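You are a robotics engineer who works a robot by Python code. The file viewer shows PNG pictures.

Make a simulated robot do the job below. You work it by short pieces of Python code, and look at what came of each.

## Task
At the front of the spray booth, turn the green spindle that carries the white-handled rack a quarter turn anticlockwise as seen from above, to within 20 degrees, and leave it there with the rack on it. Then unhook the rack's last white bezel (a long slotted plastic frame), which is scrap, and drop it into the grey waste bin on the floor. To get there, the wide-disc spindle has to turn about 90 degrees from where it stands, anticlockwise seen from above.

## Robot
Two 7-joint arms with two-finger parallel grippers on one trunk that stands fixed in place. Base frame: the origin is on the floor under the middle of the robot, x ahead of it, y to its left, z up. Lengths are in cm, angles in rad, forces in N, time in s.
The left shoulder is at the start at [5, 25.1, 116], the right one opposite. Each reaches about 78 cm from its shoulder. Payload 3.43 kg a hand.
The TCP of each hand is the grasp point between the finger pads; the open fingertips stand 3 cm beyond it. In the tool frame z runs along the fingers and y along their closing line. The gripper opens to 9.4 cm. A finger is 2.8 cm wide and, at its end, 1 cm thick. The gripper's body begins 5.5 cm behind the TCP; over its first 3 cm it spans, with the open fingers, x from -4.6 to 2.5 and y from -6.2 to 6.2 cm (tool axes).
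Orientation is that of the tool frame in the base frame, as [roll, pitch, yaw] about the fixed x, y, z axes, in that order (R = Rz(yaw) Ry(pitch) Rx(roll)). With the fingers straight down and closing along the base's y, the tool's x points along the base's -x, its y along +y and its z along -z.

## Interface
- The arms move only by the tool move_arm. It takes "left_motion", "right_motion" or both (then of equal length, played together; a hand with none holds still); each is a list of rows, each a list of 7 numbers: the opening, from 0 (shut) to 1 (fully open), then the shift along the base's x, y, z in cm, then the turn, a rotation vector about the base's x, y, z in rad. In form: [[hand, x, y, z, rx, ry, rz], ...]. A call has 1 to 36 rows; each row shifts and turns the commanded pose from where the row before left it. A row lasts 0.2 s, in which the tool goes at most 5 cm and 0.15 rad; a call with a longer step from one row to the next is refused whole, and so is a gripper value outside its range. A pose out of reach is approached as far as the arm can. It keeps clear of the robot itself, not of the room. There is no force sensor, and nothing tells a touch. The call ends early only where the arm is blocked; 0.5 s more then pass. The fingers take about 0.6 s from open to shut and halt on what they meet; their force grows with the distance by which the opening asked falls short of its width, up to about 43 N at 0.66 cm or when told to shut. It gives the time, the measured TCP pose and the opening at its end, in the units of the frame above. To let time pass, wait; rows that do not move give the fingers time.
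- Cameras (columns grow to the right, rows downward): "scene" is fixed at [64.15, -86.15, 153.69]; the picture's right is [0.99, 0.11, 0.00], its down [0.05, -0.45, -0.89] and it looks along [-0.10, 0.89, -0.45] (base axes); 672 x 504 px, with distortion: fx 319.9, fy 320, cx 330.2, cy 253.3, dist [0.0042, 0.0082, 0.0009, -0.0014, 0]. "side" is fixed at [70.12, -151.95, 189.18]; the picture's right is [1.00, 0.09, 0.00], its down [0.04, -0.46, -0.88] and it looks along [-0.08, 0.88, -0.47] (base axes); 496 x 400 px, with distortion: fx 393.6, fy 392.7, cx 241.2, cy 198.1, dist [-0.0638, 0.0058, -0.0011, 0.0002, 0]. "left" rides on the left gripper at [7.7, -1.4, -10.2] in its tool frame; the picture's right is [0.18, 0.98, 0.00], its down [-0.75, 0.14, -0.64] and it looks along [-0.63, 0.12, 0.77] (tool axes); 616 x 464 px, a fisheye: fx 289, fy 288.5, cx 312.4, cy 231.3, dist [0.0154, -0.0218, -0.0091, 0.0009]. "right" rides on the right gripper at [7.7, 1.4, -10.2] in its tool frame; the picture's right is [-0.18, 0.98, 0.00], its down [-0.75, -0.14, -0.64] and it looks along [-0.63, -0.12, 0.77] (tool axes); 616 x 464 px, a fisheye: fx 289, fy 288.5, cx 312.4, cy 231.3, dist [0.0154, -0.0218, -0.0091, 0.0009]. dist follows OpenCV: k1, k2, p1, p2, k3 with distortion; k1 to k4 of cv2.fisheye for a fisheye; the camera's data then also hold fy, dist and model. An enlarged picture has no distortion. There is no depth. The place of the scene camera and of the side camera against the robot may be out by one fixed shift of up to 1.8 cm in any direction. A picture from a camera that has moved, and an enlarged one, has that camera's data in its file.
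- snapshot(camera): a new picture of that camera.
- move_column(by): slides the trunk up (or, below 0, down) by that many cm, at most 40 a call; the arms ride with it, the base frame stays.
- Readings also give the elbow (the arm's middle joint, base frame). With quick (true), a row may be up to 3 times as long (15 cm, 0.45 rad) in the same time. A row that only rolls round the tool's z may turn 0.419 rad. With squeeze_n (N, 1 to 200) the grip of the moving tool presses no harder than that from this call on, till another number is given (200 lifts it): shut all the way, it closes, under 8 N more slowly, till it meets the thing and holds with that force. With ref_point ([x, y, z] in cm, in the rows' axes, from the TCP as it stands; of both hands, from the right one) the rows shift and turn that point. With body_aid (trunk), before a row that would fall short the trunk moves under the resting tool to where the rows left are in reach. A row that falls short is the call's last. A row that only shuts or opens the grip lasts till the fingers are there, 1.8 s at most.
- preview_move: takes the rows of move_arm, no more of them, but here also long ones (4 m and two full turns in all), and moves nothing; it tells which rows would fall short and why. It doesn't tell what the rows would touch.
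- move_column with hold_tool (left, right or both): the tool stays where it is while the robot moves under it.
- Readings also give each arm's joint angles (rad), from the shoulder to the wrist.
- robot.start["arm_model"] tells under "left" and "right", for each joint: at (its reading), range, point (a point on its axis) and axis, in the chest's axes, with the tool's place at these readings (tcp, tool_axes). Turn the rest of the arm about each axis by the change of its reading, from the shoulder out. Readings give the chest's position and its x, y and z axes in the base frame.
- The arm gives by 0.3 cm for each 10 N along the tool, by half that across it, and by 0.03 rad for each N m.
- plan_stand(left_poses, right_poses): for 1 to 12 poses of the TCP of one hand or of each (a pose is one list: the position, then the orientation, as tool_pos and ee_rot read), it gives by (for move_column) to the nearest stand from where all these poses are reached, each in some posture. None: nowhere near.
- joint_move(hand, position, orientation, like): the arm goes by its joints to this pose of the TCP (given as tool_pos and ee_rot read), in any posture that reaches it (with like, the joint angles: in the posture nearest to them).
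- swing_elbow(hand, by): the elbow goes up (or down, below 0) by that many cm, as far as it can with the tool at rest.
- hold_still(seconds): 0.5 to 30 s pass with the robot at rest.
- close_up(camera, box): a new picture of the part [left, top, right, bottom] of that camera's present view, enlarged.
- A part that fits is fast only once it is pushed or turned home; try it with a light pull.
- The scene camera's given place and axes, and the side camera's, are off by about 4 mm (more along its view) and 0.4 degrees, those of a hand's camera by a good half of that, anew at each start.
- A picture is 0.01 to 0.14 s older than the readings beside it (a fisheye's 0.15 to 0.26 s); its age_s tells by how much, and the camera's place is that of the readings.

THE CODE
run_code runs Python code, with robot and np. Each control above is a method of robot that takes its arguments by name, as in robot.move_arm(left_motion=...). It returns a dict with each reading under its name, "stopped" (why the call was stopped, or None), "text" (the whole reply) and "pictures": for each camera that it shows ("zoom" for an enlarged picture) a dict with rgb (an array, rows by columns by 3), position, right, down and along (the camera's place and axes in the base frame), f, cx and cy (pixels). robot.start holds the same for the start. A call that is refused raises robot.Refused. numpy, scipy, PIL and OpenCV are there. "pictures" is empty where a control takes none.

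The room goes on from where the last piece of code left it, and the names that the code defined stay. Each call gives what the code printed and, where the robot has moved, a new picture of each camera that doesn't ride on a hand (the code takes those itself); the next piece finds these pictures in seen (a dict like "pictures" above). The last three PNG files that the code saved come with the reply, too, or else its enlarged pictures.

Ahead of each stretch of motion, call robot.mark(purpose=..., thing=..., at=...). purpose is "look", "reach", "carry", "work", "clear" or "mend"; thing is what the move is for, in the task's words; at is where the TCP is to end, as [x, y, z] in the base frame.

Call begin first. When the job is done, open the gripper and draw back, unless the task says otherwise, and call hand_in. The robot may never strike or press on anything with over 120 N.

Request:
begin()

```text
The code runs in /workdir/runs/start0.
time: 0.0
left_tool_pos: [37.58, 25.11, 124.04]
left_ee_rot: [-3.14, -0.001, 3.14]
left_opening: 9.4
left_joint angles: [2.26, 0.815, -1.566, 1.663, 2.128, -2.011, 0.977]
left_elbow: [21.76, 45.13, 129.69]
right_tool_pos: [37.59, -25.2, 111.49]
right_ee_rot: [-3.141, 0.001, 3.139]
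right_opening: 9.43
right_joint angles: [1.761, 0.946, -1.29, 1.97, -1.285, 1.92, -2.047]
right_elbow: [23.26, -48.28, 120.05]
trunk travel left (down, up): [-37.5, 5.7]
chest position: [0.1, 0.08, 115.92]
chest axes: [[1.0, 0.0, 0.0], [0.0, 1.0, 0.0], [0.0, 0.0, 1.0]]
at 0 s; pictures: scene, side
```

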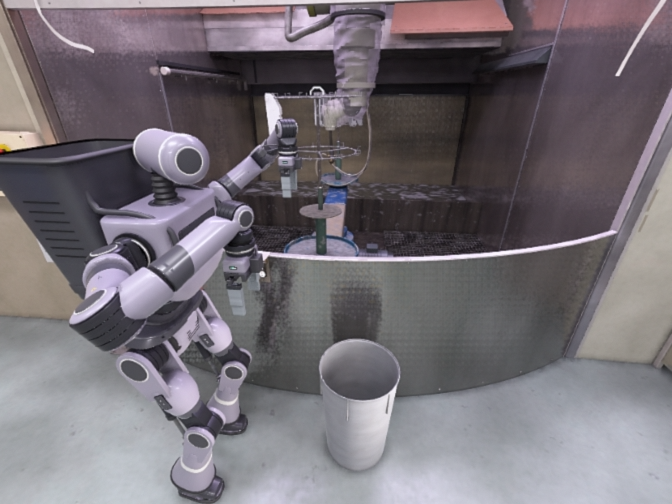

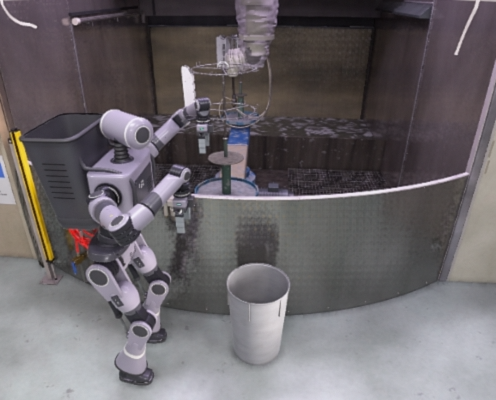

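```python
from PIL import Image
import cv2, json
print(robot.start.keys())
print(robot.start['text'])
print(robot.start['arm_model'])
def save(p,n): Image.fromarray(p['rgb']).save(n)
z1=robot.close_up(camera='scene',box=[240,70,410,280])
print(z1['text'])
z1=z1['pictures']['zoom']; save(z1,'z1.png'); print({k:v for k,v in z1.items() if k!='rgb'}, z1['rgb'].shape)
z2=robot.close_up(camera='side',box=[160,25,300,210])['pictures']['zoom']; save(z2,'z2.png')
l0=robot.snapshot(camera='left')['pictures']['left']; save(l0,'l0.png')
r0=robot.snapshot(camera='right')['pictures']['right']; 
print({k:v for k,v in l0.items() if k!='rgb'})
```

```text
dict_keys(['stopped', 'text', 'time', 'left_tool_pos', 'left_ee_rot', 'left_opening', 'left_joint angles', 'left_elbow', 'right_tool_pos', 'right_ee_rot', 'right_opening', 'right_joint angles', 'right_elbow', 'trunk travel left (down, up)', 'chest position', 'chest axes', 'pictures', 'arm_model'])
time: 0.0
left_tool_pos: [37.58, 25.11, 124.04]
left_ee_rot: [-3.14, -0.001, 3.14]
left_opening: 9.4
left_joint angles: [2.26, 0.815, -1.566, 1.663, 2.128, -2.011, 0.977]
left_elbow: [21.76, 45.13, 129.69]
right_tool_pos: [37.59, -25.2, 111.49]
right_ee_rot: [-3.141, 0.001, 3.139]
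right_opening: 9.43
right_joint angles: [1.761, 0.946, -1.29, 1.97, -1.285, 1.92, -2.047]
right_elbow: [23.26, -48.28, 120.05]
trunk travel left (down, up): [-37.5, 5.7]
chest position: [0.1, 0.08, 115.92]
chest axes: [[1.0, 0.0, 0.0], [0.0, 1.0, 0.0], [0.0, 0.0, 1.0]]
{'left': {'at': [2.26107, 0.81542, -1.56521, 1.66312, 2.12756, -2.0101, 0.97721], 'range': [[-1.15192, 2.96706], [-0.40143, 2.56563], [-2.56563, 2.56563], [0.03491, 2.51327], [-2.86234, 2.86234], [-2.00713, 2.00713], [-3.00197, 3.00197]], 'point': [[5.0, 18.67, 0.0], [5.0, 25.11, 0.0], [9.72, 31.61, 3.9], [21.85, 45.41, 13.93], [27.67, 39.82, 18.8], [37.6, 25.14, 27.14], [37.6, 25.14, 21.64]], 'axis': [[0.0, -1.0, 0.0], [-0.6367, 0.0, 0.7711], [-0.5286, -0.728, -0.4365], [0.6399, -0.0038, -0.7685], [-0.5067, 0.7497, -0.4257], [-0.8286, -0.5598, 0.0005], [0.0002, 0.0006, 1.0]], 'slides': [False, False, False, False, False, False, False], 'tcp': [37.59, 25.13, 8.14], 'tool_axes': [[-1.0, -0.0006, 0.0002], [-0.0006, 1.0, -0.0006], [-0.0002, -0.0006, -1.0]]}, 'right': {'at': [1.76069, 0.94544, -1.2898, 1.97135, -1.28439, 1.92039, -2.04745], 'range': [[-1.15192, 2.96706], [-0.40143, 2.56563], [-2.56563, 2.56563], [0.03491, 2.51327], [-2.86234, 2.86234], [-2.00713, 2.00713], [-3.00197, 3.00197]], 'point': [[5.0, -18.67, 0.0], [5.0, -25.11, 0.0], [10.13, -32.35, 0.99], [23.53, -48.12, 4.13], [29.13, -41.49, 7.82], [37.59, -25.15, 14.54], [37.59, -25.15, 9.04]], 'axis': [[0.0, -1.0, 0.0], [0.1888, 0.0, -0.982], [0.5748, -0.8108, 0.1105], [-0.4022, -0.1624, 0.901], [0.4321, 0.834, 0.3431], [-0.8879, 0.46, 0.0001], [0.0002, 0.0006, -1.0]], 'slides': [False, False, False, False, False, False, False], 'tcp': [37.59, -25.14, -4.46], 'tool_axes': [[-1.0, 0.0012, -0.0002], [0.0012, 1.0, 0.0006], [0.0002, 0.0006, -1.0]]}}
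2.41 times; it has an f, cx and cy of its own
{'position': array([ 64.15, -86.15, 153.69]), 'right': array([0.9938, 0.1115, 0.    ]), 'down': array([ 0.0504, -0.4492, -0.892 ]), 'along': array([-0.0995,  0.8864, -0.452 ]), 'f': 770.7, 'cx': 348.2, 'cy': 441.2, 'age_s': 0.035} (506, 672, 3)
{'position': array([ 29.8 ,  23.69, 134.34]), 'right': array([-0.1839,  0.9829, -0.0011]), 'down': array([0.7532, 0.1416, 0.6423]), 'along': array([ 0.6314,  0.1173, -0.7665]), 'f': 289.0, 'cx': 312.4, 'cy': 231.3, 'fy': 288.5, 'dist': array([ 0.0154, -0.0218, -0.0091,  0.0009]), 'model': 'fisheye', 'age_s': 0.206}
at 0 s; pictures: z1.png, z2.png, l0.png
```

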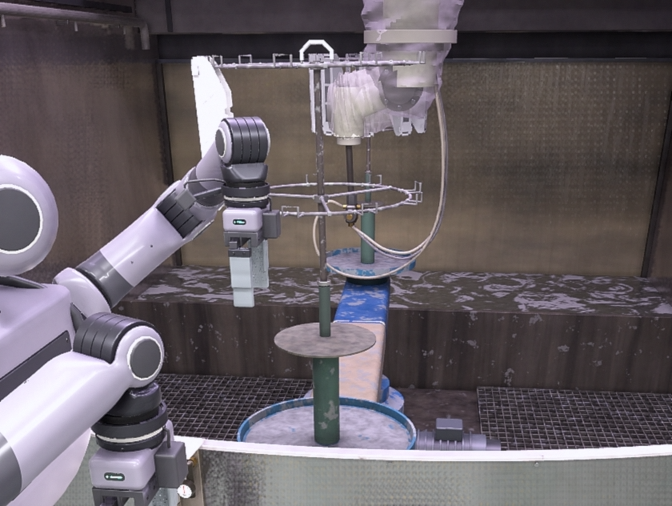

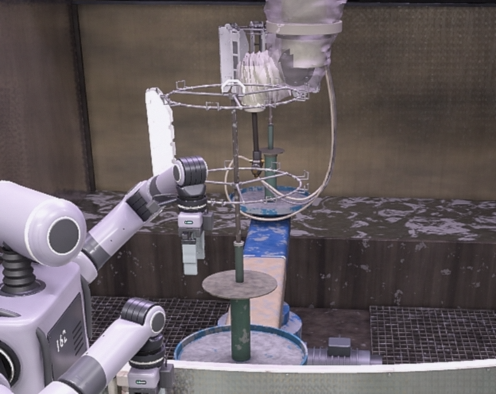

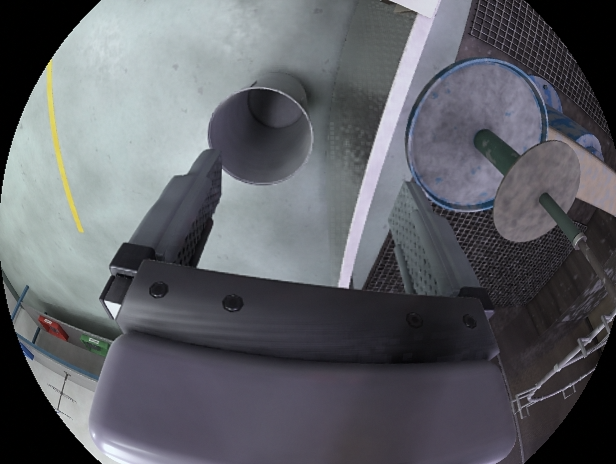

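```python
S0=robot.start['pictures']
def zoom(cam,box,n=None):
    z=robot.close_up(camera=cam,box=box)['pictures']['zoom']
    if n: save(z,n)
    return z
za=zoom('scene',[255,78,367,162],'za.png')
zb=zoom('side',[172,50,255,117],'zb.png')
save(r0,'r0.png')
for z in (za,zb): print({k:v for k,v in z.items() if k!='rgb'}, z['rgb'].shape)
```

```text
{'position': array([ 64.15, -86.15, 153.69]), 'right': array([0.9938, 0.1115, 0.    ]), 'down': array([ 0.0504, -0.4492, -0.892 ]), 'along': array([-0.0995,  0.8864, -0.452 ]), 'f': 1919.2, 'cx': 450.5, 'cy': 1051.9, 'age_s': 0.035} (506, 672, 3)
{'position': array([  70.12, -151.95,  189.18]), 'right': array([0.996 , 0.0892, 0.    ]), 'down': array([ 0.0416, -0.4645, -0.8846]), 'along': array([-0.0789,  0.8811, -0.4664]), 'f': 2267.3, 'cx': 409.3, 'cy': 863.4, 'age_s': 0.037} (394, 496, 3)
at 0 s; pictures: za.png, zb.png, r0.png
```

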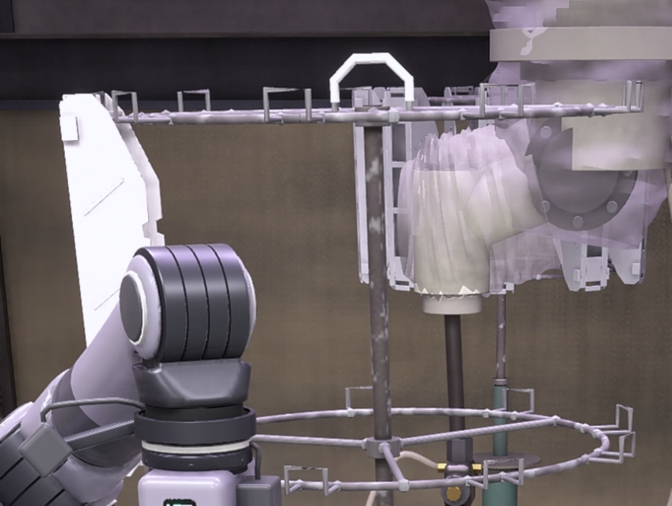

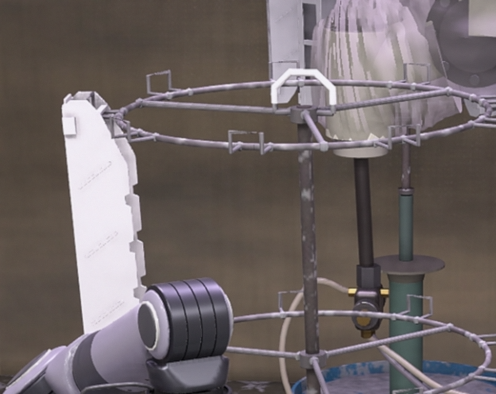

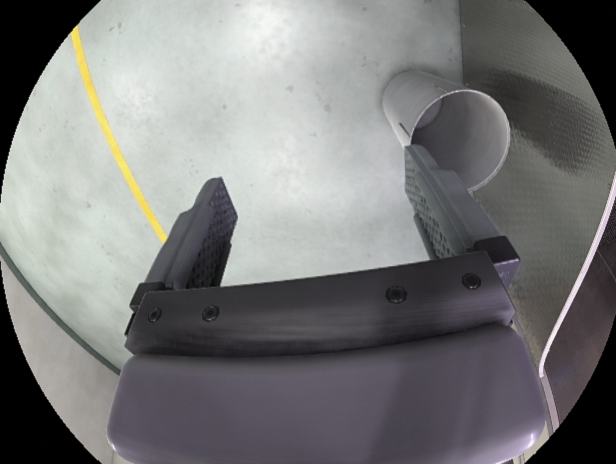

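```python
def ray(p,u,v):
    f=p['f']; fy=p.get('fy',f)
    K=np.array([[f,0,p['cx']],[0,fy,p['cy']],[0,0,1.]])
    pt=np.array([[[u,v]]],float)
    if p.get('model')=='fisheye':
        x=(u-p['cx'])/f; y=(v-p['cy'])/fy; rd=np.hypot(x,y); k=p['dist']; th=rd
        for _ in range(30):
            g=th*(1+k[0]*th**2+k[1]*th**4+k[2]*th**6+k[3]*th**8)-rd
            dg=1+3*k[0]*th**2+5*k[1]*th**4+7*k[2]*th**6+9*k[3]*th**8
            th-=g/dg
        d=np.array([np.sin(th)*x/rd,np.sin(th)*y/rd,np.cos(th)])
    elif 'dist' in p:
        n=cv2.undistortPoints(pt,K,np.array(p['dist'],float))[0,0]; d=np.array([n[0],n[1],1])
    else: d=np.array([(u-p['cx'])/f,(v-p['cy'])/fy,1])
    D=d[0]*np.array(p['right'])+d[1]*np.array(p['down'])+d[2]*np.array(p['along'])
    return np.array(p['position'],float),D/np.linalg.norm(D)
def proj(p,X):
    X=np.atleast_2d(np.array(X,float))-np.array(p['position'])
    c=np.stack([X@p['right'],X@p['down'],X@p['along']],1)
    f=p['f']; fy=p.get('fy',f)
    if p.get('model')=='fisheye':
        r=np.hypot(c[:,0],c[:,1]); th=np.arctan2(r,c[:,2]); k=p['dist']
        rd=th*(1+k[0]*th**2+k[1]*th**4+k[2]*th**6+k[3]*th**8)
        x=c[:,0]/r*rd; y=c[:,1]/r*rd
    else:
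        x=c[:,0]/c[:,2]; y=c[:,1]/c[:,2]
        if 'dist' in p:
            k1,k2,p1,p2,k3=p['dist']; r2=x*x+y*y; g=1+k1*r2+k2*r2**2+k3*r2**3
            x,y=x*g+2*p1*x*y+p2*(r2+2*x*x), y*g+p1*(r2+2*y*y)+2*p2*x*y
    return np.stack([f*x+p['cx'],fy*y+p['cy']],1)
def tri(*obs):
    A=np.zeros((3,3));b=np.zeros(3);R=[]
    for p,u,v in obs:
        o,d=ray(p,u,v);M=np.eye(3)-np.outer(d,d);A+=M;b+=M@o;R.append((o,M))
    X=np.linalg.solve(A,b)
    return X.round(2),[round(float(np.linalg.norm(M@(X-o))),2) for o,M in R]
def atz(p,u,v,z):
    o,d=ray(p,u,v);return o+d*(z-o[2])/d[2]
def aty(p,u,v,y):
    o,d=ray(p,u,v);return o+d*(y-o[1])/d[1]
print({k:v for k,v in S0['scene'].items() if k!='rgb'})
print('disc',tri((z1,324.5,340),(z2,239.5,284),(l0,537,190)))
print('disc',tri((z1,324.5,340),(z2,239.5,284)))
print('green top',tri((z1,324,284),(z2,238.5,244),(l0,580,240)))
print('green bottom',tri((z1,327,440),(z2,241,357),(l0,484,140)))
print('handle',tri((za,372,56),(zb,303,71)))
print('bin',tri((S0['scene'],359.5,369),(S0['side'],258.5,283),(l0,260,135),(r0,461,141)))
zl=zoom('left',[400,30,616,260],'zl.png')
zl2=zoom('left',[480,250,616,440],'zl2.png')
zc=zoom('scene',[265,180,377,264],'zc.png')
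for z in (zl,zl2,zc): print({k:v for k,v in z.items() if k!='rgb'}, z['rgb'].shape)
```

```text
{'position': array([ 64.15, -86.15, 153.69]), 'right': array([0.9938, 0.1115, 0.    ]), 'down': array([ 0.0504, -0.4492, -0.892 ]), 'along': array([-0.0995,  0.8864, -0.452 ]), 'f': 319.9, 'cx': 330.2, 'cy': 253.3, 'fy': 320.0, 'dist': array([ 0.0042,  0.0082,  0.0009, -0.0014,  0.    ]), 'model': 'radial', 'age_s': 0.035}
disc (array([ 41.82,  64.84, 100.52]), [0.65, 0.76, 0.22])
disc (array([38.09, 92.13, 90.25]), [0.19, 0.19])
green top (array([ 41.79,  66.46, 112.17]), [0.8, 0.68, 0.46])
green bottom (array([41.98, 66.56, 76.64]), [0.76, 0.83, 0.49])
handle (array([ 40.13,  72.78, 155.21]), [0.31, 0.31])
bin (array([64.75, 13.55, 49.26]), [0.85, 0.76, 0.37, 0.32])
{'position': array([ 29.8 ,  23.69, 134.34]), 'right': array([-0.1839,  0.9829, -0.0011]), 'down': array([0.7532, 0.1416, 0.6423]), 'along': array([ 0.6314,  0.1173, -0.7665]), 'f': 265.3, 'cx': 46.9, 'cy': 568.8, 'age_s': 0.206} (616, 616, 3)
{'position': array([ 29.8 ,  23.69, 134.34]), 'right': array([-0.1839,  0.9829, -0.0011]), 'down': array([0.7532, 0.1416, 0.6423]), 'along': array([ 0.6314,  0.1173, -0.7665]), 'f': 297.4, 'cx': -21.9, 'cy': -21.9, 'age_s': 0.206} (616, 616, 3)
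{'position': array([ 64.15, -86.15, 153.69]), 'right': array([0.9938, 0.1115, 0.    ]), 'down': array([ 0.0504, -0.4492, -0.892 ]), 'along': array([-0.0995,  0.8864, -0.452 ]), 'f': 1919.2, 'cx': 390.8, 'cy': 440.6, 'age_s': 0.035} (506, 672, 3)
at 0 s; pictures: zl.png, zl2.png, zc.png
```

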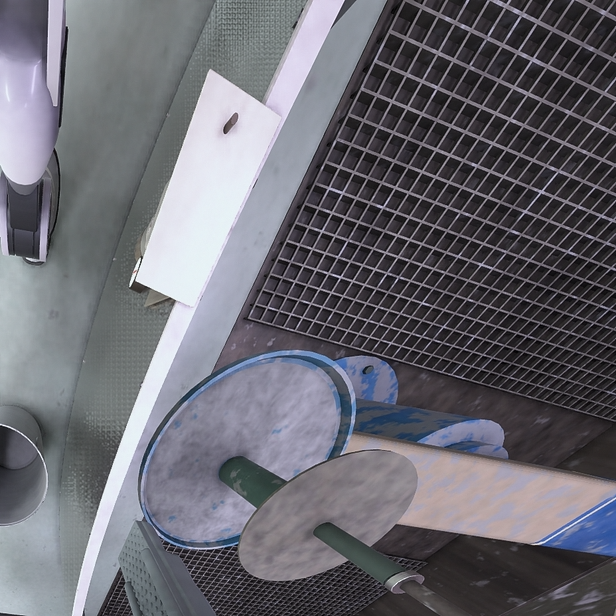

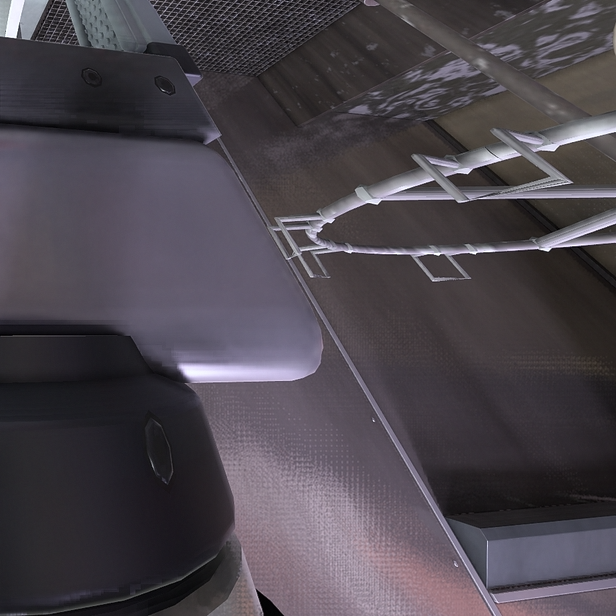

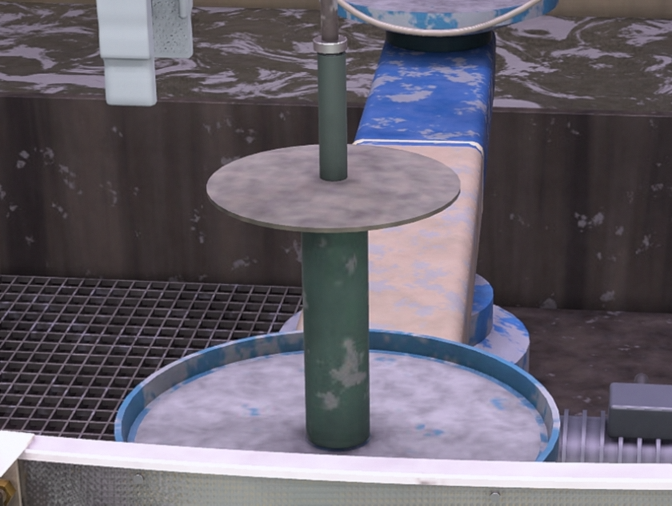

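```python
zf=zoom('scene',[260,160,344,223],'zf.png')
zg=zoom('scene',[205,268,289,331],'zg.png')
zh=zoom('side',[170,100,250,165],'zh.png')
for z,T in ((zf,[37.58,25.11,124.04]),(zg,[37.59,-25.2,111.49]),(zh,[37.58,25.11,124.04])):
    T=np.array(T)
    print(proj(z,[T+[sx*1.4,sy,-3] for sy in (-5.7,4.7) for sx in (-1,1)]).round(1).tolist(), z['f'])
```

```text
[[192.1, 293.2], [255.4, 295.3], [245.0, 228.6], [303.6, 230.4]] 2559.0
[[232.8, 383.9], [329.2, 390.8], [356.5, 179.9], [442.3, 185.3]] 2566.4
[[200.6, 329.2], [235.9, 330.4], [223.0, 283.0], [256.6, 284.0]] 2362.4
at 0 s; pictures: zf.png, zg.png, zh.png
```

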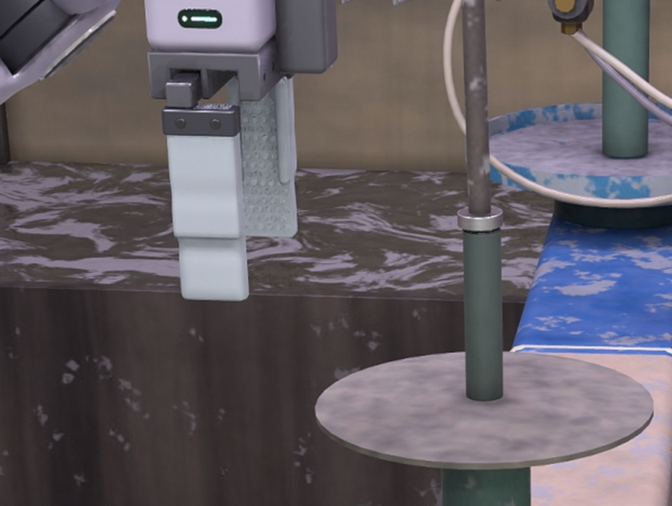

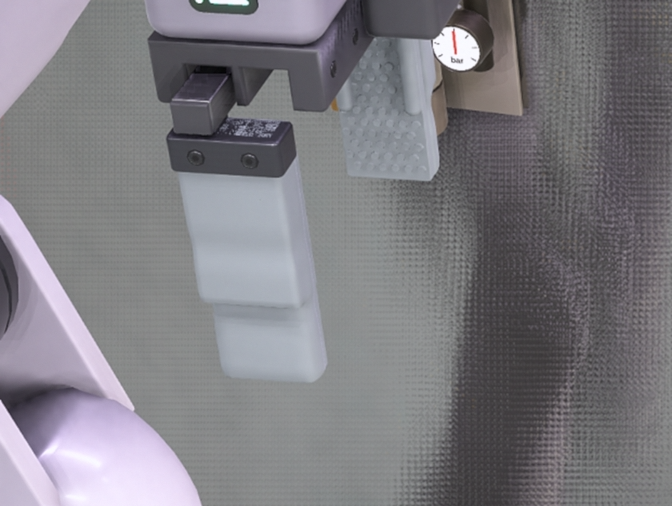

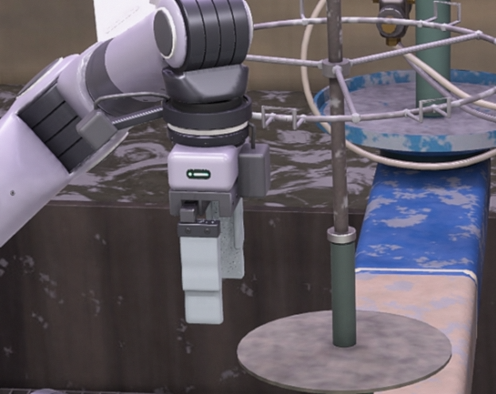

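```python
from scipy.spatial.transform import Rotation as Rot
from scipy.optimize import least_squares
def corr(p,dp,dr):
    q=dict(p);R=Rot.from_rotvec(dr).as_matrix()
    q['position']=np.array(p['position'])+dp
    for k in('right','down','along'): q[k]=R@np.array(p[k])
    return q
TL=np.array([37.58,25.11,124.04]);TR=np.array([37.59,-25.2,111.49])
known=[('scene',zf,TL+[0,-5.7,-3],(213.5,300)),('scene',zf,TL+[1.4,4.7,-3],(295,237)),
       ('scene',zg,TR+[0,-5.7,-3],(271,381)),('scene',zg,TR+[0,4.7,-3],(390,178)),
       ('side',zh,TL+[0,-5.7,-3],(204,324)),('side',zh,TL+[1.4,4.7,-3],(243,278))]
def circ(c,r,n=360):
    a=np.linspace(0,2*np.pi,n);return np.stack([c[0]+r*np.cos(a),c[1]+r*np.sin(a),np.full(n,c[2])],1)
def dcurve(P,uv):
    A=P[:-1];B=P[1:];d=B-A;t=np.clip(((uv-A)*d).sum(1)/(d*d).sum(1),0,1)
    e=uv-(A+t[:,None]*d);n=np.linalg.norm(e,axis=1);i=np.nanargmin(n)
    return n[i]*np.sign(d[i,0]*e[i,1]-d[i,1]*e[i,0])
def cams(x):
    sh=x[0:3]
    return {'scene':(sh+x[3:6],x[6:9]),'side':(sh+x[9:12],x[12:15]),'left':(x[15:18],x[18:21]),'right':(x[21:24],x[24:27])}
def res(x):
    C=cams(x);r=[]
    r+=list(x[0:3]/1.0)+list(x[3:6]/.35)+list(x[6:9]/.005)+list(x[9:12]/.35)+list(x[12:15]/.005)+list(x[15:18]/.2)+list(x[18:21]/.003)+list(x[21:24]/.2)+list(x[24:27]/.003)
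    for c,p,X,uv in known: r+=list((proj(corr(p,*C[c]),X)[0]-uv)/2.5)
    sx,sy,zd,rd,zt=x[27:32]
    for c,p,uv,s in (('scene',zf,(484.5,394),2),('side',zh,(344.5,342),2),('left',zl,(323,532),2)):
        r+=list((proj(corr(p,*C[c]),[sx,sy,zd])[0]-uv)/s)
    for c,p,uv,s in (('scene',zf,(480.5,212),2),('side',zh,(341.5,232),2),('left',zl,(409,584),2)):
        r+=list((proj(corr(p,*C[c]),[sx,sy,zt])[0]-uv)/s)
    for c,p,pts in (('scene',zf,[(315.5,410),(653.5,407),(490,464),(450,352.5)]),('side',zh,[(237,349),(451.5,353),(350,391),(320,311.5)]),('left',zl,[(238.5,545),(417,483),(372,449.5),(280,580)])):
        P=proj(corr(p,*C[c]),circ([sx,sy,zd],rd))
        r+=[dcurve(P,np.array(uv))/1.5 for uv in pts]
    bx,by,bz,br=x[32:36]
    for c,p,pts in (('scene',S0['scene'],[(319.5,366),(400,371),(356,339),(360,401)]),('side',S0['side'],[(227,281),(290.5,285),(257,263),(259,304)]),('left',l0,[(208,133),(313,133),(262,86),(260,184.5)]),('right',r0,[(510,135),(462,89.5),(412,138)])):
        P=proj(corr(p,*C[c]),circ([bx,by,bz],br))
        r+=[dcurve(P,np.array(uv))/1.0 for uv in pts]
    return np.array(r)
x0=np.r_[np.zeros(27),42,66,100,10,112,65,13,49,16]
sol=least_squares(res,x0);x=sol.x;print(x.round(3));print(sol.fun.round(1))
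CC=cams(x)
def fx(p,c): return corr(p,*CC[c])
```

```text
[ 6.72000e-01 -6.73000e-01 -6.80000e-02  2.00000e-02 -7.90000e-02
  7.10000e-02  3.00000e-03  3.00000e-03 -0.00000e+00  6.20000e-02
 -3.00000e-03 -7.90000e-02 -0.00000e+00  1.00000e-03 -3.00000e-03
  6.60000e-02  5.10000e-02 -1.28000e-01  0.00000e+00 -1.00000e-03
  1.00000e-03 -2.00000e-03 -1.32000e-01 -4.30000e-02 -2.00000e-03
  0.00000e+00 -1.00000e-03  4.24950e+01  6.71870e+01  1.00172e+02
  1.07980e+01  1.12469e+02  6.56230e+01  1.37180e+01  4.98610e+01
  1.68780e+01]
[ 0.7 -0.7 -0.1  0.1 -0.2  0.2  0.7  0.6 -0.   0.2 -0.  -0.2 -0.   0.2
 -0.6  0.3  0.3 -0.6  0.2 -0.2  0.4 -0.  -0.7 -0.2 -0.8  0.1 -0.3  0.4
 -0.2 -0.2 -0.3  0.  -0.1 -0.1  0.6  0.2  0.3  0.   0.5  0.1  4.   0.1
  2.8 -1.4 -2.6  0.4 -0.3  0.4 -0.8 -1.2  0.  -0.5 -0.2  2.  -0.9  0.
  0.2  1.1 -0.8  1.1 -0.9  0.4 -0.5 -0.2  0.4 -0.1  0.4  0.2  0.8  0.2
 -0.   0.1 -0.7  0.7 -0.4 -0.   0.2 -1. ]
at 0 s; pictures: none, as the robot has not moved
```

```python
SP=np.array([42.5,67.2])
zaC=fx(za,'scene');zbC=fx(zb,'side');z1C=fx(z1,'scene');z2C=fx(z2,'side');l0C=fx(l0,'left');zlC=fx(zl,'left');zl2C=fx(zl2,'left')
for n,p,uv in (('hub top',zaC,(374,117)),('hub low',zaC,(384,447)),('hub top',zbC,(305,112)),('hub low',zbC,(313,360)),('ring top right',zaC,(625,110)),('ring low right',zaC,(609,447)),('bez top l',zaC,(62,96)),('bez top r',zaC,(105,94)),('bez top l',zbC,(64,98)),('bez low l',zbC,(84,333)),('bez',zaC,(160,200))):
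    print(n,aty(p,*uv,SP[1]).round(1))
print('bez tab',tri((zaC,69,128),(zbC,69,126)))
# barrier top edge
print('barrier')
for uv in ((190,305),(281,117)): print(atz(zlC,*uv,90).round(1))
zi=zoom('side',[174,58,216,92],'zi.png')
zj=zoom('scene',[258,84,314,126],'zj.png')
zk=zoom('side',[174,88,236,138],'zk.png')
```

```text
hub top [ 41.9  67.2 151.8]
hub low [ 42.2  67.2 128.6]
hub top [ 42.   67.2 152.1]
hub low [ 42.2  67.2 128.5]
ring top right [ 60.2  67.2 152.3]
ring low right [ 59.8  67.2 128.9]
bez top l [ 18.7  67.2 153.3]
bez top r [ 21.9  67.2 153.4]
bez top l [ 19.   67.2 153. ]
bez low l [ 19.4  67.2 130.7]
bez [ 25.6  67.2 146.3]
bez tab (array([ 20.27,  63.05, 151.21]), [0.02, 0.02])
barrier
[23.1 39.7 90. ]
[10.6 41.4 90. ]
at 0 s; pictures: zi.png, zj.png, zk.png
```

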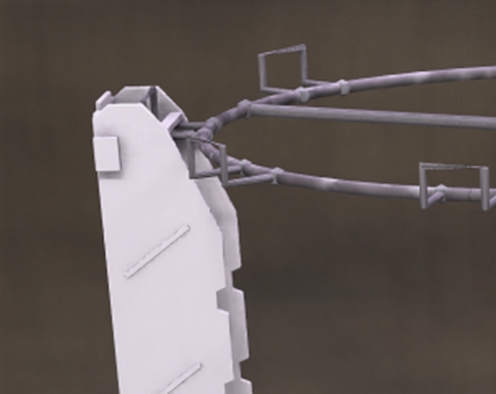

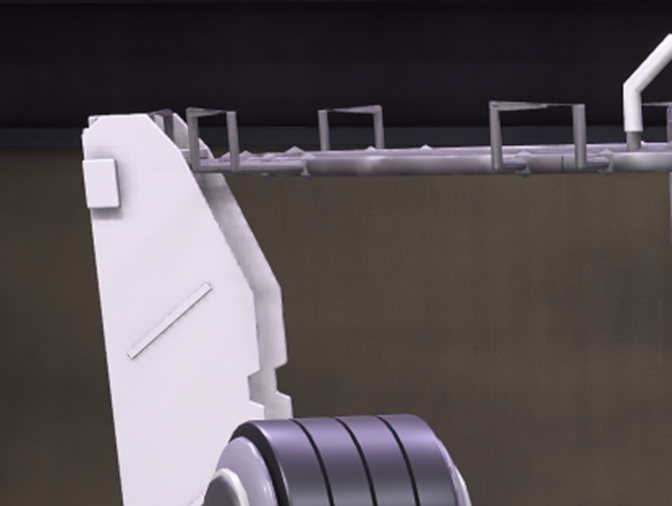

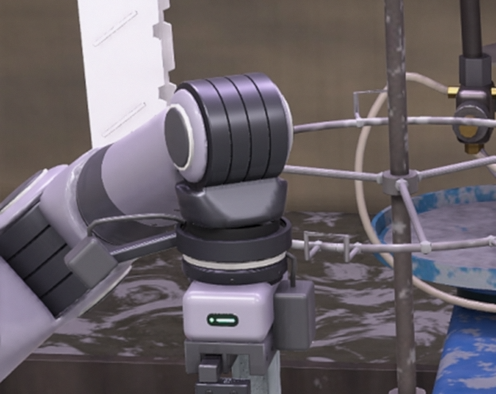

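```python
AM=robot.start['arm_model']
def fk(q,side='left',chest=np.array([0.0,0.0,115.92])):
    m=AM[side];R=np.eye(3);t=np.zeros(3);pts=[]
    for i in range(7):
        a=np.array(m['axis'][i]);a=a/np.linalg.norm(a);p=np.array(m['point'][i])
        pts.append(R@p+t+chest)
        Ri=Rot.from_rotvec(a*(q[i]-m['at'][i])).as_matrix()
        t=t+R@(p-Ri@p);R=R@Ri
    return R@np.array(m['tcp'])+t+chest, R@np.array(m['tool_axes']).T, np.array(pts)
def Rtool(head,pitch,roll=0):
    # camera below for roll=0; pitch = degrees below horizontal
    R0=np.diag([-1.,1,-1])
    return (Rot.from_euler('z',head,degrees=True)*Rot.from_euler('y',-(90-pitch),degrees=True)).as_matrix()@R0@Rot.from_euler('z',roll,degrees=True).as_matrix()
def pose(st,side='left'):
    return np.array(st[side+'_tool_pos'],float),Rot.from_euler('xyz',st[side+'_ee_rot']).as_matrix()
def rows_from(p0,R0,path):
    rows=[]
    for g,p,R in path:
        rows.append([float(g)]+list(map(float,p-p0))+list(map(float,Rot.from_matrix(R@R0.T).as_rotvec())));p0,R0=p,R
    return rows
st=robot.start
p0,R0=pose(st)
print(fk(st['left_joint angles']))
G=np.array([*SP,108.0])
for h0 in (10,25,35):
    Rg=Rtool(h0,25)
    path=[(1,G-14*Rg[:,2],Rg),(1,G,Rg)]+[(0,G,Rtool(h0+a,25)) for a in (30,60,90)]
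    r=robot.preview_move(left_motion=rows_from(p0,R0,path))
    print(h0,r)
```

```text
(array([ 37.58937458,  25.13605973, 124.00797918]), array([[-9.99996562e-01, -3.14943580e-04, -2.67916222e-03],
       [-3.16487231e-04,  1.00000017e+00,  5.31182401e-04],
       [ 2.67863435e-03,  5.31908153e-04, -9.99996470e-01]]), array([[  5.        ,  18.67      , 115.92      ],
       [  5.        ,  25.11      , 115.92      ],
       [  9.72627686,  31.60742786, 119.81668298],
       [ 21.87248234,  45.40081078, 129.836168  ],
       [ 27.70111663,  39.80850971, 134.69318261],
       [ 37.64647894,  25.12456528, 143.00789515],
       [ 37.63284379,  25.1307867 , 137.50791557]]))
10 {'stopped': None, 'text': 'every row is in reach', 'every row is in reach': '', 'pictures': {}}
25 {'stopped': None, 'text': 'every row is in reach', 'every row is in reach': '', 'pictures': {}}
35 {'stopped': None, 'text': 'every row is in reach', 'every row is in reach': '', 'pictures': {}}
at 0 s; pictures: scene, side
```

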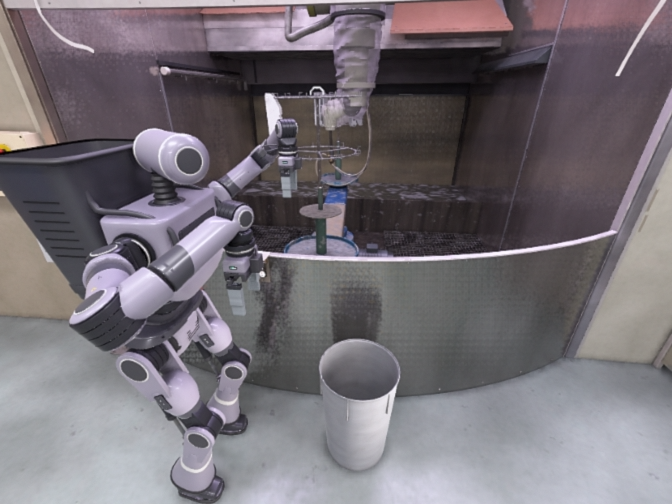

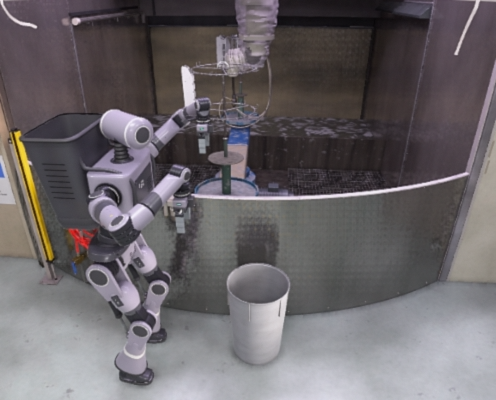

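```python
LO=np.array(AM['left']['range'])[:,0];HI=np.array(AM['left']['range'])[:,1]
def ikstep(q,p,R,chest=np.array([0,0,115.92]),it=30):
    q=np.array(q,float)
    for _ in range(it):
        pp,RR,_p=fk(q,chest=chest)
        e=np.r_[(p-pp)/30,Rot.from_matrix(R@RR.T).as_rotvec()]
        if np.linalg.norm(e)<1e-4:break
        J=np.zeros((6,7))
        for i in range(7):
            d=q.copy();d[i]+=1e-4;p2,R2,_=fk(d,chest=chest)
            J[:,i]=np.r_[(p2-pp)/30,Rot.from_matrix(R2@RR.T).as_rotvec()]/1e-4
        q=np.clip(q+J.T@np.linalg.solve(J@J.T+1e-4*np.eye(6),e),LO,HI)
    return q,np.linalg.norm(e)
from scipy.spatial.transform import Slerp
def seg(a,b,n):
    (g0,p0,R0),(g1,p1,R1)=a,b
    S=Slerp([0,1],Rot.from_matrix([R0,R1]))
    return [(g0+(g1-g0)*t,p0+(p1-p0)*t,S(t).as_matrix()) for t in np.arange(1,n+1)/n]
def sim(q,path,chest=np.array([0,0,115.92]),every=2):
    for i,(g,p,R) in enumerate(path):
        q,e=ikstep(q,p,R,chest);P=fk(q,chest=chest)[2]
        if i%every==every-1 or i==len(path)-1: print(i,p.round(0),'q',q.round(2),'el',P[3].round(0),'wr',P[5].round(0),round(e,3))
    return q
G=np.array([*SP,108.3]);h0=25
W1=(1,np.array([35.5,52,110.5]),Rtool(h0+5,22));W2=(1,G-np.array([7*np.cos(np.radians(h0)),7*np.sin(np.radians(h0)),0]),Rtool(h0,18))
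path=seg((1,p0,R0),W1,12)+seg(W1,W2,4)+seg(W2,(1,G,Rtool(h0,18)),2)+[(0,G,Rtool(h0+a,18)) for a in range(9,91,9)]
sim(st['left_joint angles'],path)
scC=fx(S0['scene'],'scene')
# barrier: white plate corner seen by scene and left camera
print(tri((zlC,192,306),(fx(zc,'scene'),33,435)))
for uv in ((400,100),(370,200),(345,280),(415,30)):
    print(atz(l0C,*uv,90).round(1))
for uv in ((300,257),(360,259),(430,258),(500,253)): print(atz(scC,*uv,90).round(1))
print(proj(fx(zk,'side'),l0['position']),proj(zaC,l0['position']))
```

```text
1 [ 37.  30. 122.] q [ 2.28  1.01 -1.58  1.88  1.95 -1.94  0.99] el [ 18.  49. 127.] wr [ 34.  29. 140.] 0.0
3 [ 37.  34. 120.] q [ 2.29  1.21 -1.59  2.07  1.74 -1.87  1.  ] el [ 14.  52. 124.] wr [ 30.  32. 137.] 0.0
5 [ 37.  39. 117.] q [ 2.28  1.42 -1.61  2.24  1.5  -1.79  0.97] el [ 10.  54. 120.] wr [ 27.  35. 133.] 0.0
7 [ 36.  43. 115.] q [ 2.24  1.65 -1.65  2.37  1.24 -1.65  0.94] el [  5.  55. 116.] wr [ 24.  37. 128.] 0.0
9 [ 36.  48. 113.] q [ 2.18  1.89 -1.74  2.45  0.94 -1.43  0.92] el [ -1.  54. 111.] wr [ 22.  40. 123.] 0.0
11 [ 36.  52. 110.] q [ 2.14  2.09 -1.88  2.45  0.6  -1.15  0.97] el [ -6.  52. 108.] wr [ 20.  43. 118.] 0.0
13 [ 36.  58. 109.] q [ 2.11  2.17 -1.87  2.25  0.68 -0.87  0.77] el [ -8.  51. 108.] wr [ 20.  50. 116.] 0.0
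15 [ 36.  64. 108.] q [ 2.05  2.16 -1.86  2.01  0.85 -0.6   0.55] el [ -8.  51. 109.] wr [ 20.  57. 114.] 0.0
17 [ 42.  67. 108.] q [ 2.11  1.92 -1.98  1.76  0.83 -0.53  0.62] el [ -2.  54. 111.] wr [ 26.  60. 114.] 0.0
19 [ 42.  67. 108.] q [ 2.25  1.85 -2.15  1.85  0.37 -0.9   1.13] el [  1.  54. 111.] wr [ 29.  55. 114.] 0.0
21 [ 42.  67. 108.] q [ 2.27  1.65 -2.28  1.83  0.27 -1.27  1.47] el [  5.  55. 114.] wr [ 34.  51. 114.] 0.0
23 [ 42.  67. 108.] q [ 2.21  1.4  -2.35  1.69  0.4  -1.56  1.74] el [ 11.  54. 119.] wr [ 39.  49. 114.] 0.0
25 [ 42.  67. 108.] q [ 2.09  1.18 -2.34  1.45  0.61 -1.76  1.91] el [ 17.  52. 121.] wr [ 45.  49. 114.] 0.0
27 [ 42.  67. 108.] q [ 1.93  0.98 -2.29  1.1   0.81 -1.88  1.98] el [ 22.  49. 121.] wr [ 50.  51. 114.] 0.0
(array([22.82, 40.59, 88.28]), [0.01, 0.01])
[37.5 39.  90. ]
[56.9 39.7 90. ]
[79.7 40.9 90. ]
[25.9 38.2 90. ]
[37.9 34.2 90. ]
[63.8 35.1 90. ]
[93.8 39.2 90. ]
[125.4  47.5  90. ]
[[104.69768282 277.46984272]] [[ 60.45606698 465.87833649]]
at 0 s; pictures: none, as the robot has not moved
```

```python
from scipy.interpolate import PchipInterpolator
from scipy.spatial.transform import RotationSpline
def smooth(wps,vmax=3.5,wmax=0.12,ease=True,nmin=2):
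    # wps: list of (g,p,R); returns evenly timed path with soft ends
    d=[max(np.linalg.norm(b[1]-a[1])/vmax,Rot.from_matrix(b[2]@a[2].T).magnitude()/wmax,1e-3) for a,b in zip(wps[:-1],wps[1:])]
    s=np.r_[0,np.cumsum(d)]
    P=PchipInterpolator(s,np.array([w[1] for w in wps]));Gp=PchipInterpolator(s,[w[0] for w in wps])
    rv=np.array([Rot.from_matrix(w[2]@wps[0][2].T).as_rotvec() for w in wps]);RV=PchipInterpolator(s,rv)
    n=max(nmin,int(np.ceil(s[-1]))+(2 if ease else 0))
    w=np.ones(n)
    if ease and n>=4: w[[0,-1]]=0.35;w[[1,-2]]=0.75
    t=np.cumsum(w)/w.sum()*s[-1]
    return [(float(np.clip(Gp(u),0,1)),P(u),Rot.from_rotvec(RV(u)).as_matrix()@wps[0][2]) for u in t]
CMD=[1.0,p0.copy(),R0.copy()]
def go(path,**kw):
    global CMD,st
    rows=rows_from(CMD[1],CMD[2],path)
    a=np.array(rows);print(len(rows),'rows, max',np.linalg.norm(a[:,1:4],axis=1).max().round(2),np.linalg.norm(a[:,4:],axis=1).max().round(3))
    st=robot.move_arm(left_motion=rows,**kw)
    CMD=list(path[-1]);print(st['text'])
    p,R=pose(st);print('err',(p-CMD[1]).round(2),Rot.from_matrix(R@CMD[2].T).as_rotvec().round(3))
    return st
W1=(0.85,np.array([34.5,54,110.0]),Rtool(32,21))
path=smooth([tuple(CMD),W1])
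print(robot.preview_move(left_motion=rows_from(CMD[1],CMD[2],path))['text'])
robot.mark(purpose='reach',thing='green spindle',at=[42.5,67.2,108.3])
go(path)
l1=robot.snapshot(camera='left')['pictures']['left'];save(l1,'l1.png')
s1=zoom('scene',[230,75,400,260],'s1.png');d1=zoom('side',[150,45,290,185],'d1.png')
```

```text
every row is in reach
13 rows, max 2.88 0.117
time: 3.8
left_tool_pos: [34.37, 54.08, 110.08]
left_ee_rot: [-3.138, 1.203, -2.579]
left_opening: 8.28
left_joint angles: [2.347, 2.204, -2.002, 2.428, 0.583, -1.175, 0.813]
left_elbow: [-5.91, 50.43, 103.87]
right_tool_pos: [37.59, -25.2, 111.48]
right_ee_rot: [-3.141, 0.001, 3.139]
right_opening: 9.43
right_joint angles: [1.761, 0.946, -1.29, 1.97, -1.285, 1.922, -2.047]
right_elbow: [23.26, -48.28, 120.05]
left joints allow a turn about the tool's z of: [5.585, -2.618]
trunk travel left (down, up): [-37.5, 5.7]
chest position: [0.1, 0.08, 115.9]
chest axes: [[1.0, 0.0, 0.0], [0.0, 1.0, 0.0], [0.0, 0.0, 1.0]]
err [-0.13  0.08  0.08] [-0.002  0.     0.001]
at 4 s; pictures: scene, side, l1.png, s1.png, d1.png
```

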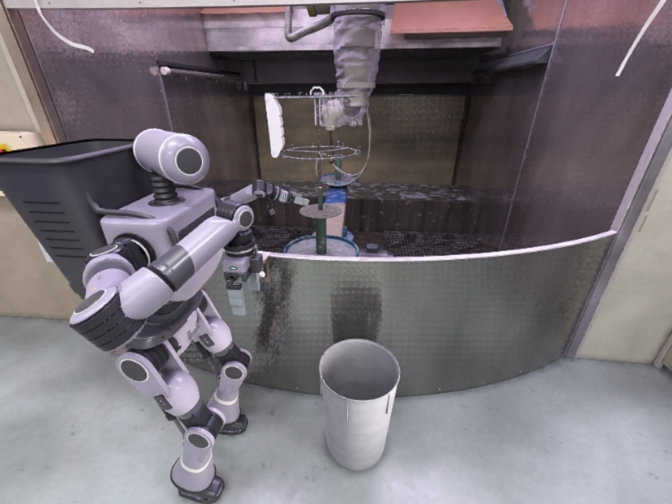

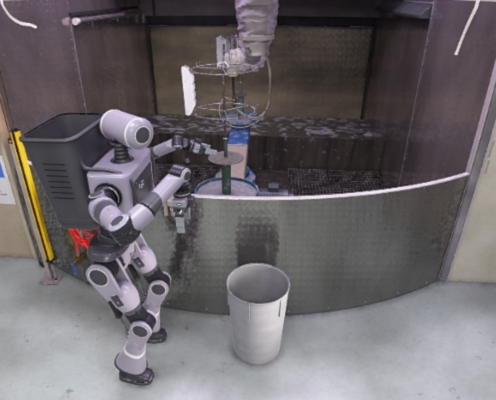

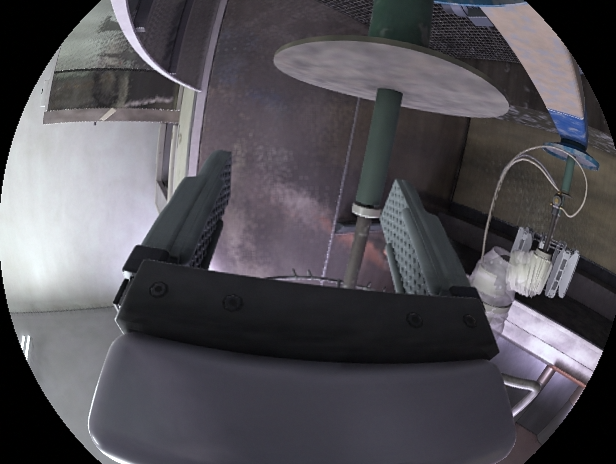

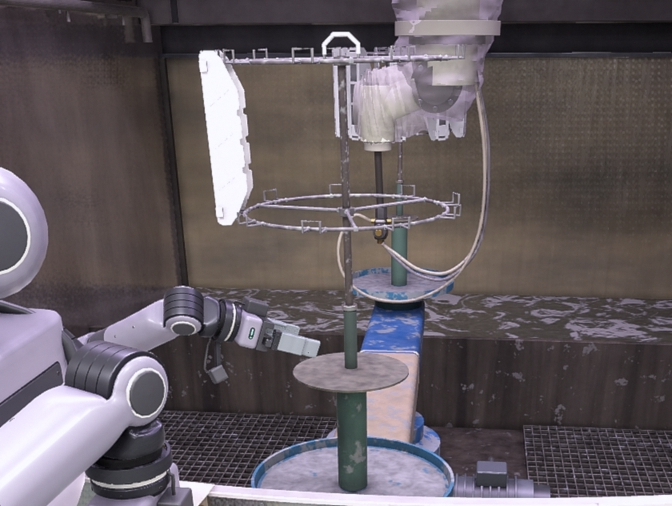

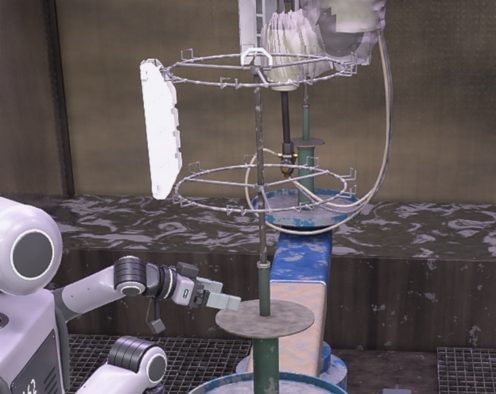

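```python
zt=zoom('left',[320,60,440,240],'zt.png')
s2=zoom('scene',[255,80,375,170],'s2.png');d2=zoom('side',[172,52,272,127],'d2.png')
print(tri((fx(zf,'scene'),484.5,394),(zlC,323,532),(fx(l1,'left'),389.5,92)))
print(tri((fx(zf,'scene'),480.5,220),(zlC,404,582),(fx(l1,'left'),366,211)))
print(proj(fx(zt,'left'),[[*SP,100.2],[*SP,106],[*SP,111.3],[*SP,112.5]]))
print(aty(fx(s1,'scene'),226,225,65),aty(fx(d1,'side'),160,199,65))
```

```text
(array([ 42.68,  67.19, 100.8 ]), [0.21, 0.27, 0.12])
(array([ 42.43,  66.99, 112.16]), [0.16, 0.09, 0.08])
[[327.32497476 139.22461946]
 [277.53033969 342.77104516]
 [237.88791036 504.81811678]
 [229.57982016 538.77924659]]
[ 21.38718431  65.         126.35676931] [ 21.48393455  65.         126.35292899]
at 4 s; pictures: zt.png, s2.png, d2.png
```

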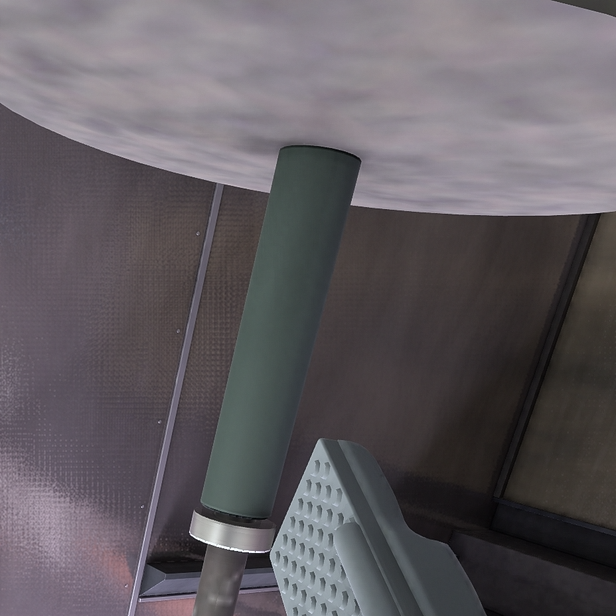

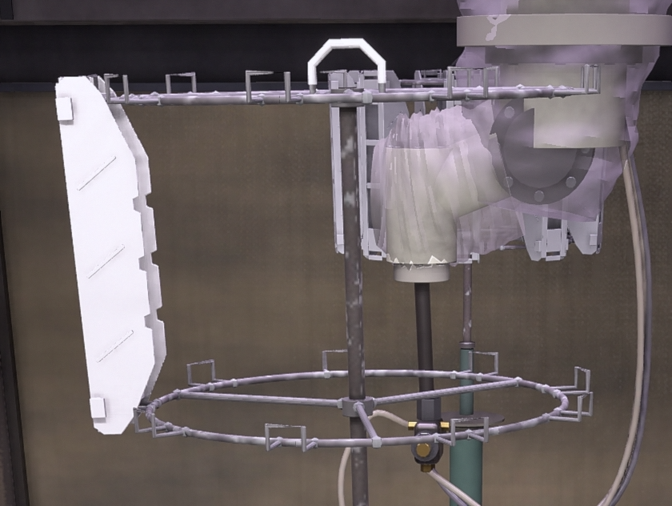

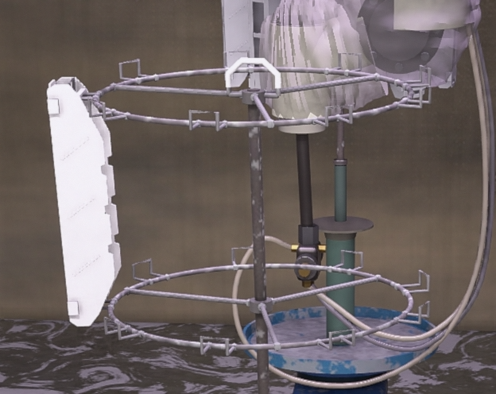

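```python
SP=np.array([42.55,67.15]);G=np.array([*SP,108.0]);h0=23;PT=19
u=np.array([np.cos(np.radians(h0)),np.sin(np.radians(h0)),0]);v=np.array([-u[1],u[0],0])
path=smooth([tuple(CMD),(0.8,G-7*u-1.2*v+[0,0,0.4],Rtool(h0+1,PT)),(0.7,G,Rtool(h0,PT))],vmax=3.0)
for g,p,R in path: print(round(g,2),((G-p)@u).round(1),((G-p)@v).round(1),p[2].round(1))
path+=[(0.0,G,Rtool(h0,PT))]
robot.mark(purpose='reach',thing='green spindle',at=G.tolist())
go(path)
l2=robot.snapshot(camera='left')['pictures']['left'];save(l2,'l2.png')
s3=zoom('scene',[230,75,400,260],'s3.png')
```

```text
0.85 12.1 7.9 109.8
0.84 11.0 5.9 109.4
0.83 9.4 3.7 108.9
0.81 7.8 1.9 108.5
0.79 6.0 0.6 108.3
0.75 3.4 -0.0 108.1
0.72 1.1 -0.1 108.0
0.7 0.0 -0.0 108.0
9 rows, max 2.8 0.045
time: 6.8
left_tool_pos: [42.6, 67.05, 108.04]
left_ee_rot: [-3.138, 1.243, -2.736]
left_opening: 2.9
left_joint angles: [2.328, 1.963, -2.114, 1.738, 0.935, -0.585, 0.412]
left_elbow: [-1.52, 53.33, 108.64]
right_tool_pos: [37.61, -25.24, 111.47]
right_ee_rot: [3.14, 0.001, 3.139]
right_opening: 9.43
right_joint angles: [1.761, 0.944, -1.29, 1.97, -1.285, 1.922, -2.047]
right_elbow: [23.26, -48.28, 120.05]
left joints allow a turn about the tool's z of: [6.283, -2.967]
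trunk travel left (down, up): [-37.5, 5.7]
chest position: [0.11, 0.03, 115.89]
chest axes: [[1.0, 0.0, -0.0001], [0.0, 1.0, 0.0005], [0.0001, -0.0005, 1.0]]
err [ 0.05 -0.1   0.04] [ 0.    -0.004  0.001]
at 7 s; pictures: scene, side, l2.png, s3.png
```

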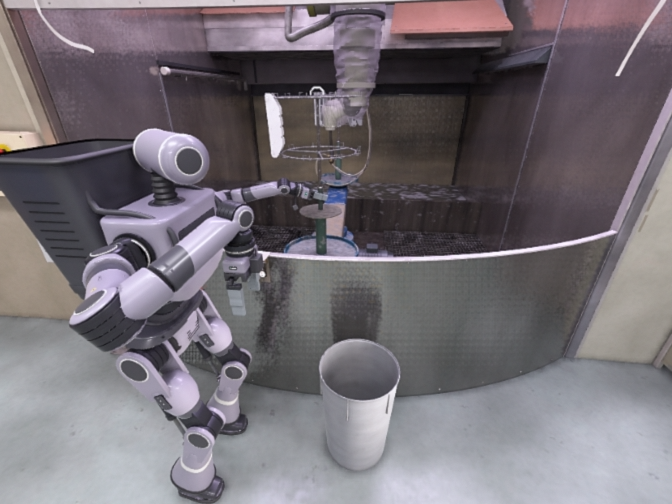

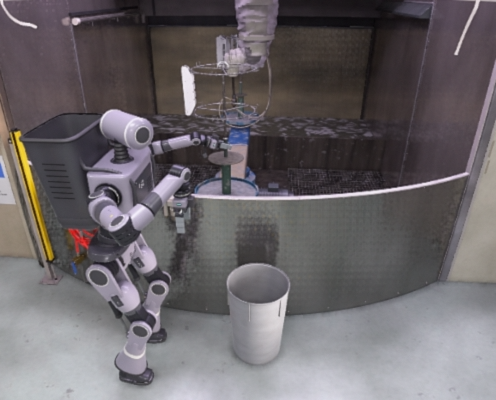

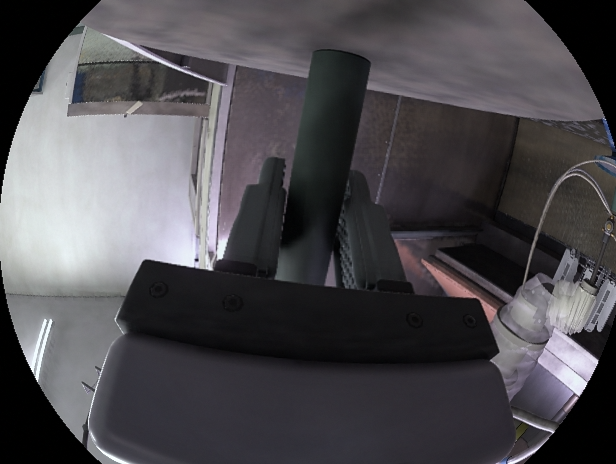

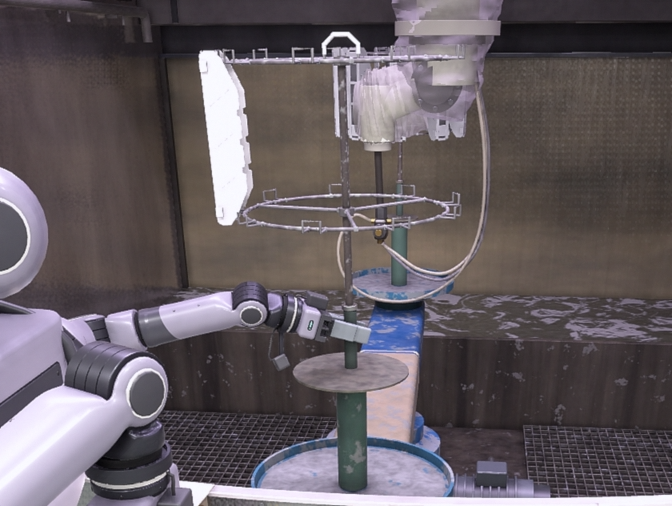

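```python
n=22
w=np.ones(n);w[[0,-1]]=.2;w[[1,-2]]=.45;w[[2,-3]]=.75
ang=np.cumsum(w)/w.sum()*90
path=[(0.0,G,Rtool(h0+a,PT)) for a in ang]
sim(st['left_joint angles'],path,every=4)
pv=robot.preview_move(left_motion=rows_from(CMD[1],CMD[2],path))['text'];print(pv)
if pv.startswith('every row'):
    robot.mark(purpose='work',thing='green spindle',at=G.tolist())
    go(path)
    s4=zoom('scene',[230,75,400,260],'s4.png')
    s5=zoom('scene',[255,80,375,170],'s5.png');d5=zoom('side',[172,52,272,127],'d5.png')
```

```text
3 [ 43.  67. 108.] q [ 2.44  1.95 -2.22  1.82  0.56 -0.78  0.8 ] el [ -0.  53. 108.] wr [ 28.  57. 114.] 0.0
7 [ 43.  67. 108.] q [ 2.53  1.79 -2.44  1.84  0.28 -1.15  1.26] el [  3.  54. 111.] wr [ 32.  53. 114.] 0.0
11 [ 43.  67. 108.] q [ 2.44  1.47 -2.57  1.74  0.38 -1.46  1.68] el [  9.  55. 118.] wr [ 37.  50. 114.] 0.0
15 [ 43.  67. 108.] q [ 2.24  1.18 -2.53  1.52  0.65 -1.67  1.93] el [ 16.  52. 122.] wr [ 43.  49. 114.] 0.0
19 [ 43.  67. 108.] q [ 2.06  0.99 -2.46  1.21  0.88 -1.8   2.01] el [ 21.  49. 123.] wr [ 49.  50. 114.] 0.0
21 [ 43.  67. 108.] q [ 2.02  0.96 -2.45  1.15  0.91 -1.82  2.02] el [ 22.  49. 122.] wr [ 50.  51. 114.] 0.0
every row is in reach
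22 rows, max 0.0 0.084
time: 11.5
left_tool_pos: [42.52, 66.95, 107.93]
left_ee_rot: [-3.138, 1.244, -1.167]
left_opening: 2.9
left_joint angles: [1.85, 1.042, -2.094, 1.154, 0.681, -1.918, 1.922]
left_elbow: [21.14, 49.93, 119.12]
right_tool_pos: [37.63, -25.2, 111.47]
right_ee_rot: [-3.141, 0.001, 3.139]
right_opening: 9.43
right_joint angles: [1.766, 0.942, -1.286, 1.965, -1.279, 1.927, -2.047]
right_elbow: [23.48, -48.04, 119.95]
left joints allow a turn about the tool's z of: [5.061, -1.222]
trunk travel left (down, up): [-37.5, 5.7]
chest position: [0.06, 0.03, 115.77]
chest axes: [[1.0, 0.0, -0.0005], [0.0, 1.0, 0.0], [0.0005, 0.0, 1.0]]
err [-0.03 -0.2  -0.07] [ 0.005  0.001 -0.001]
at 12 s; pictures: scene, side, s4.png, s5.png, d5.png
```

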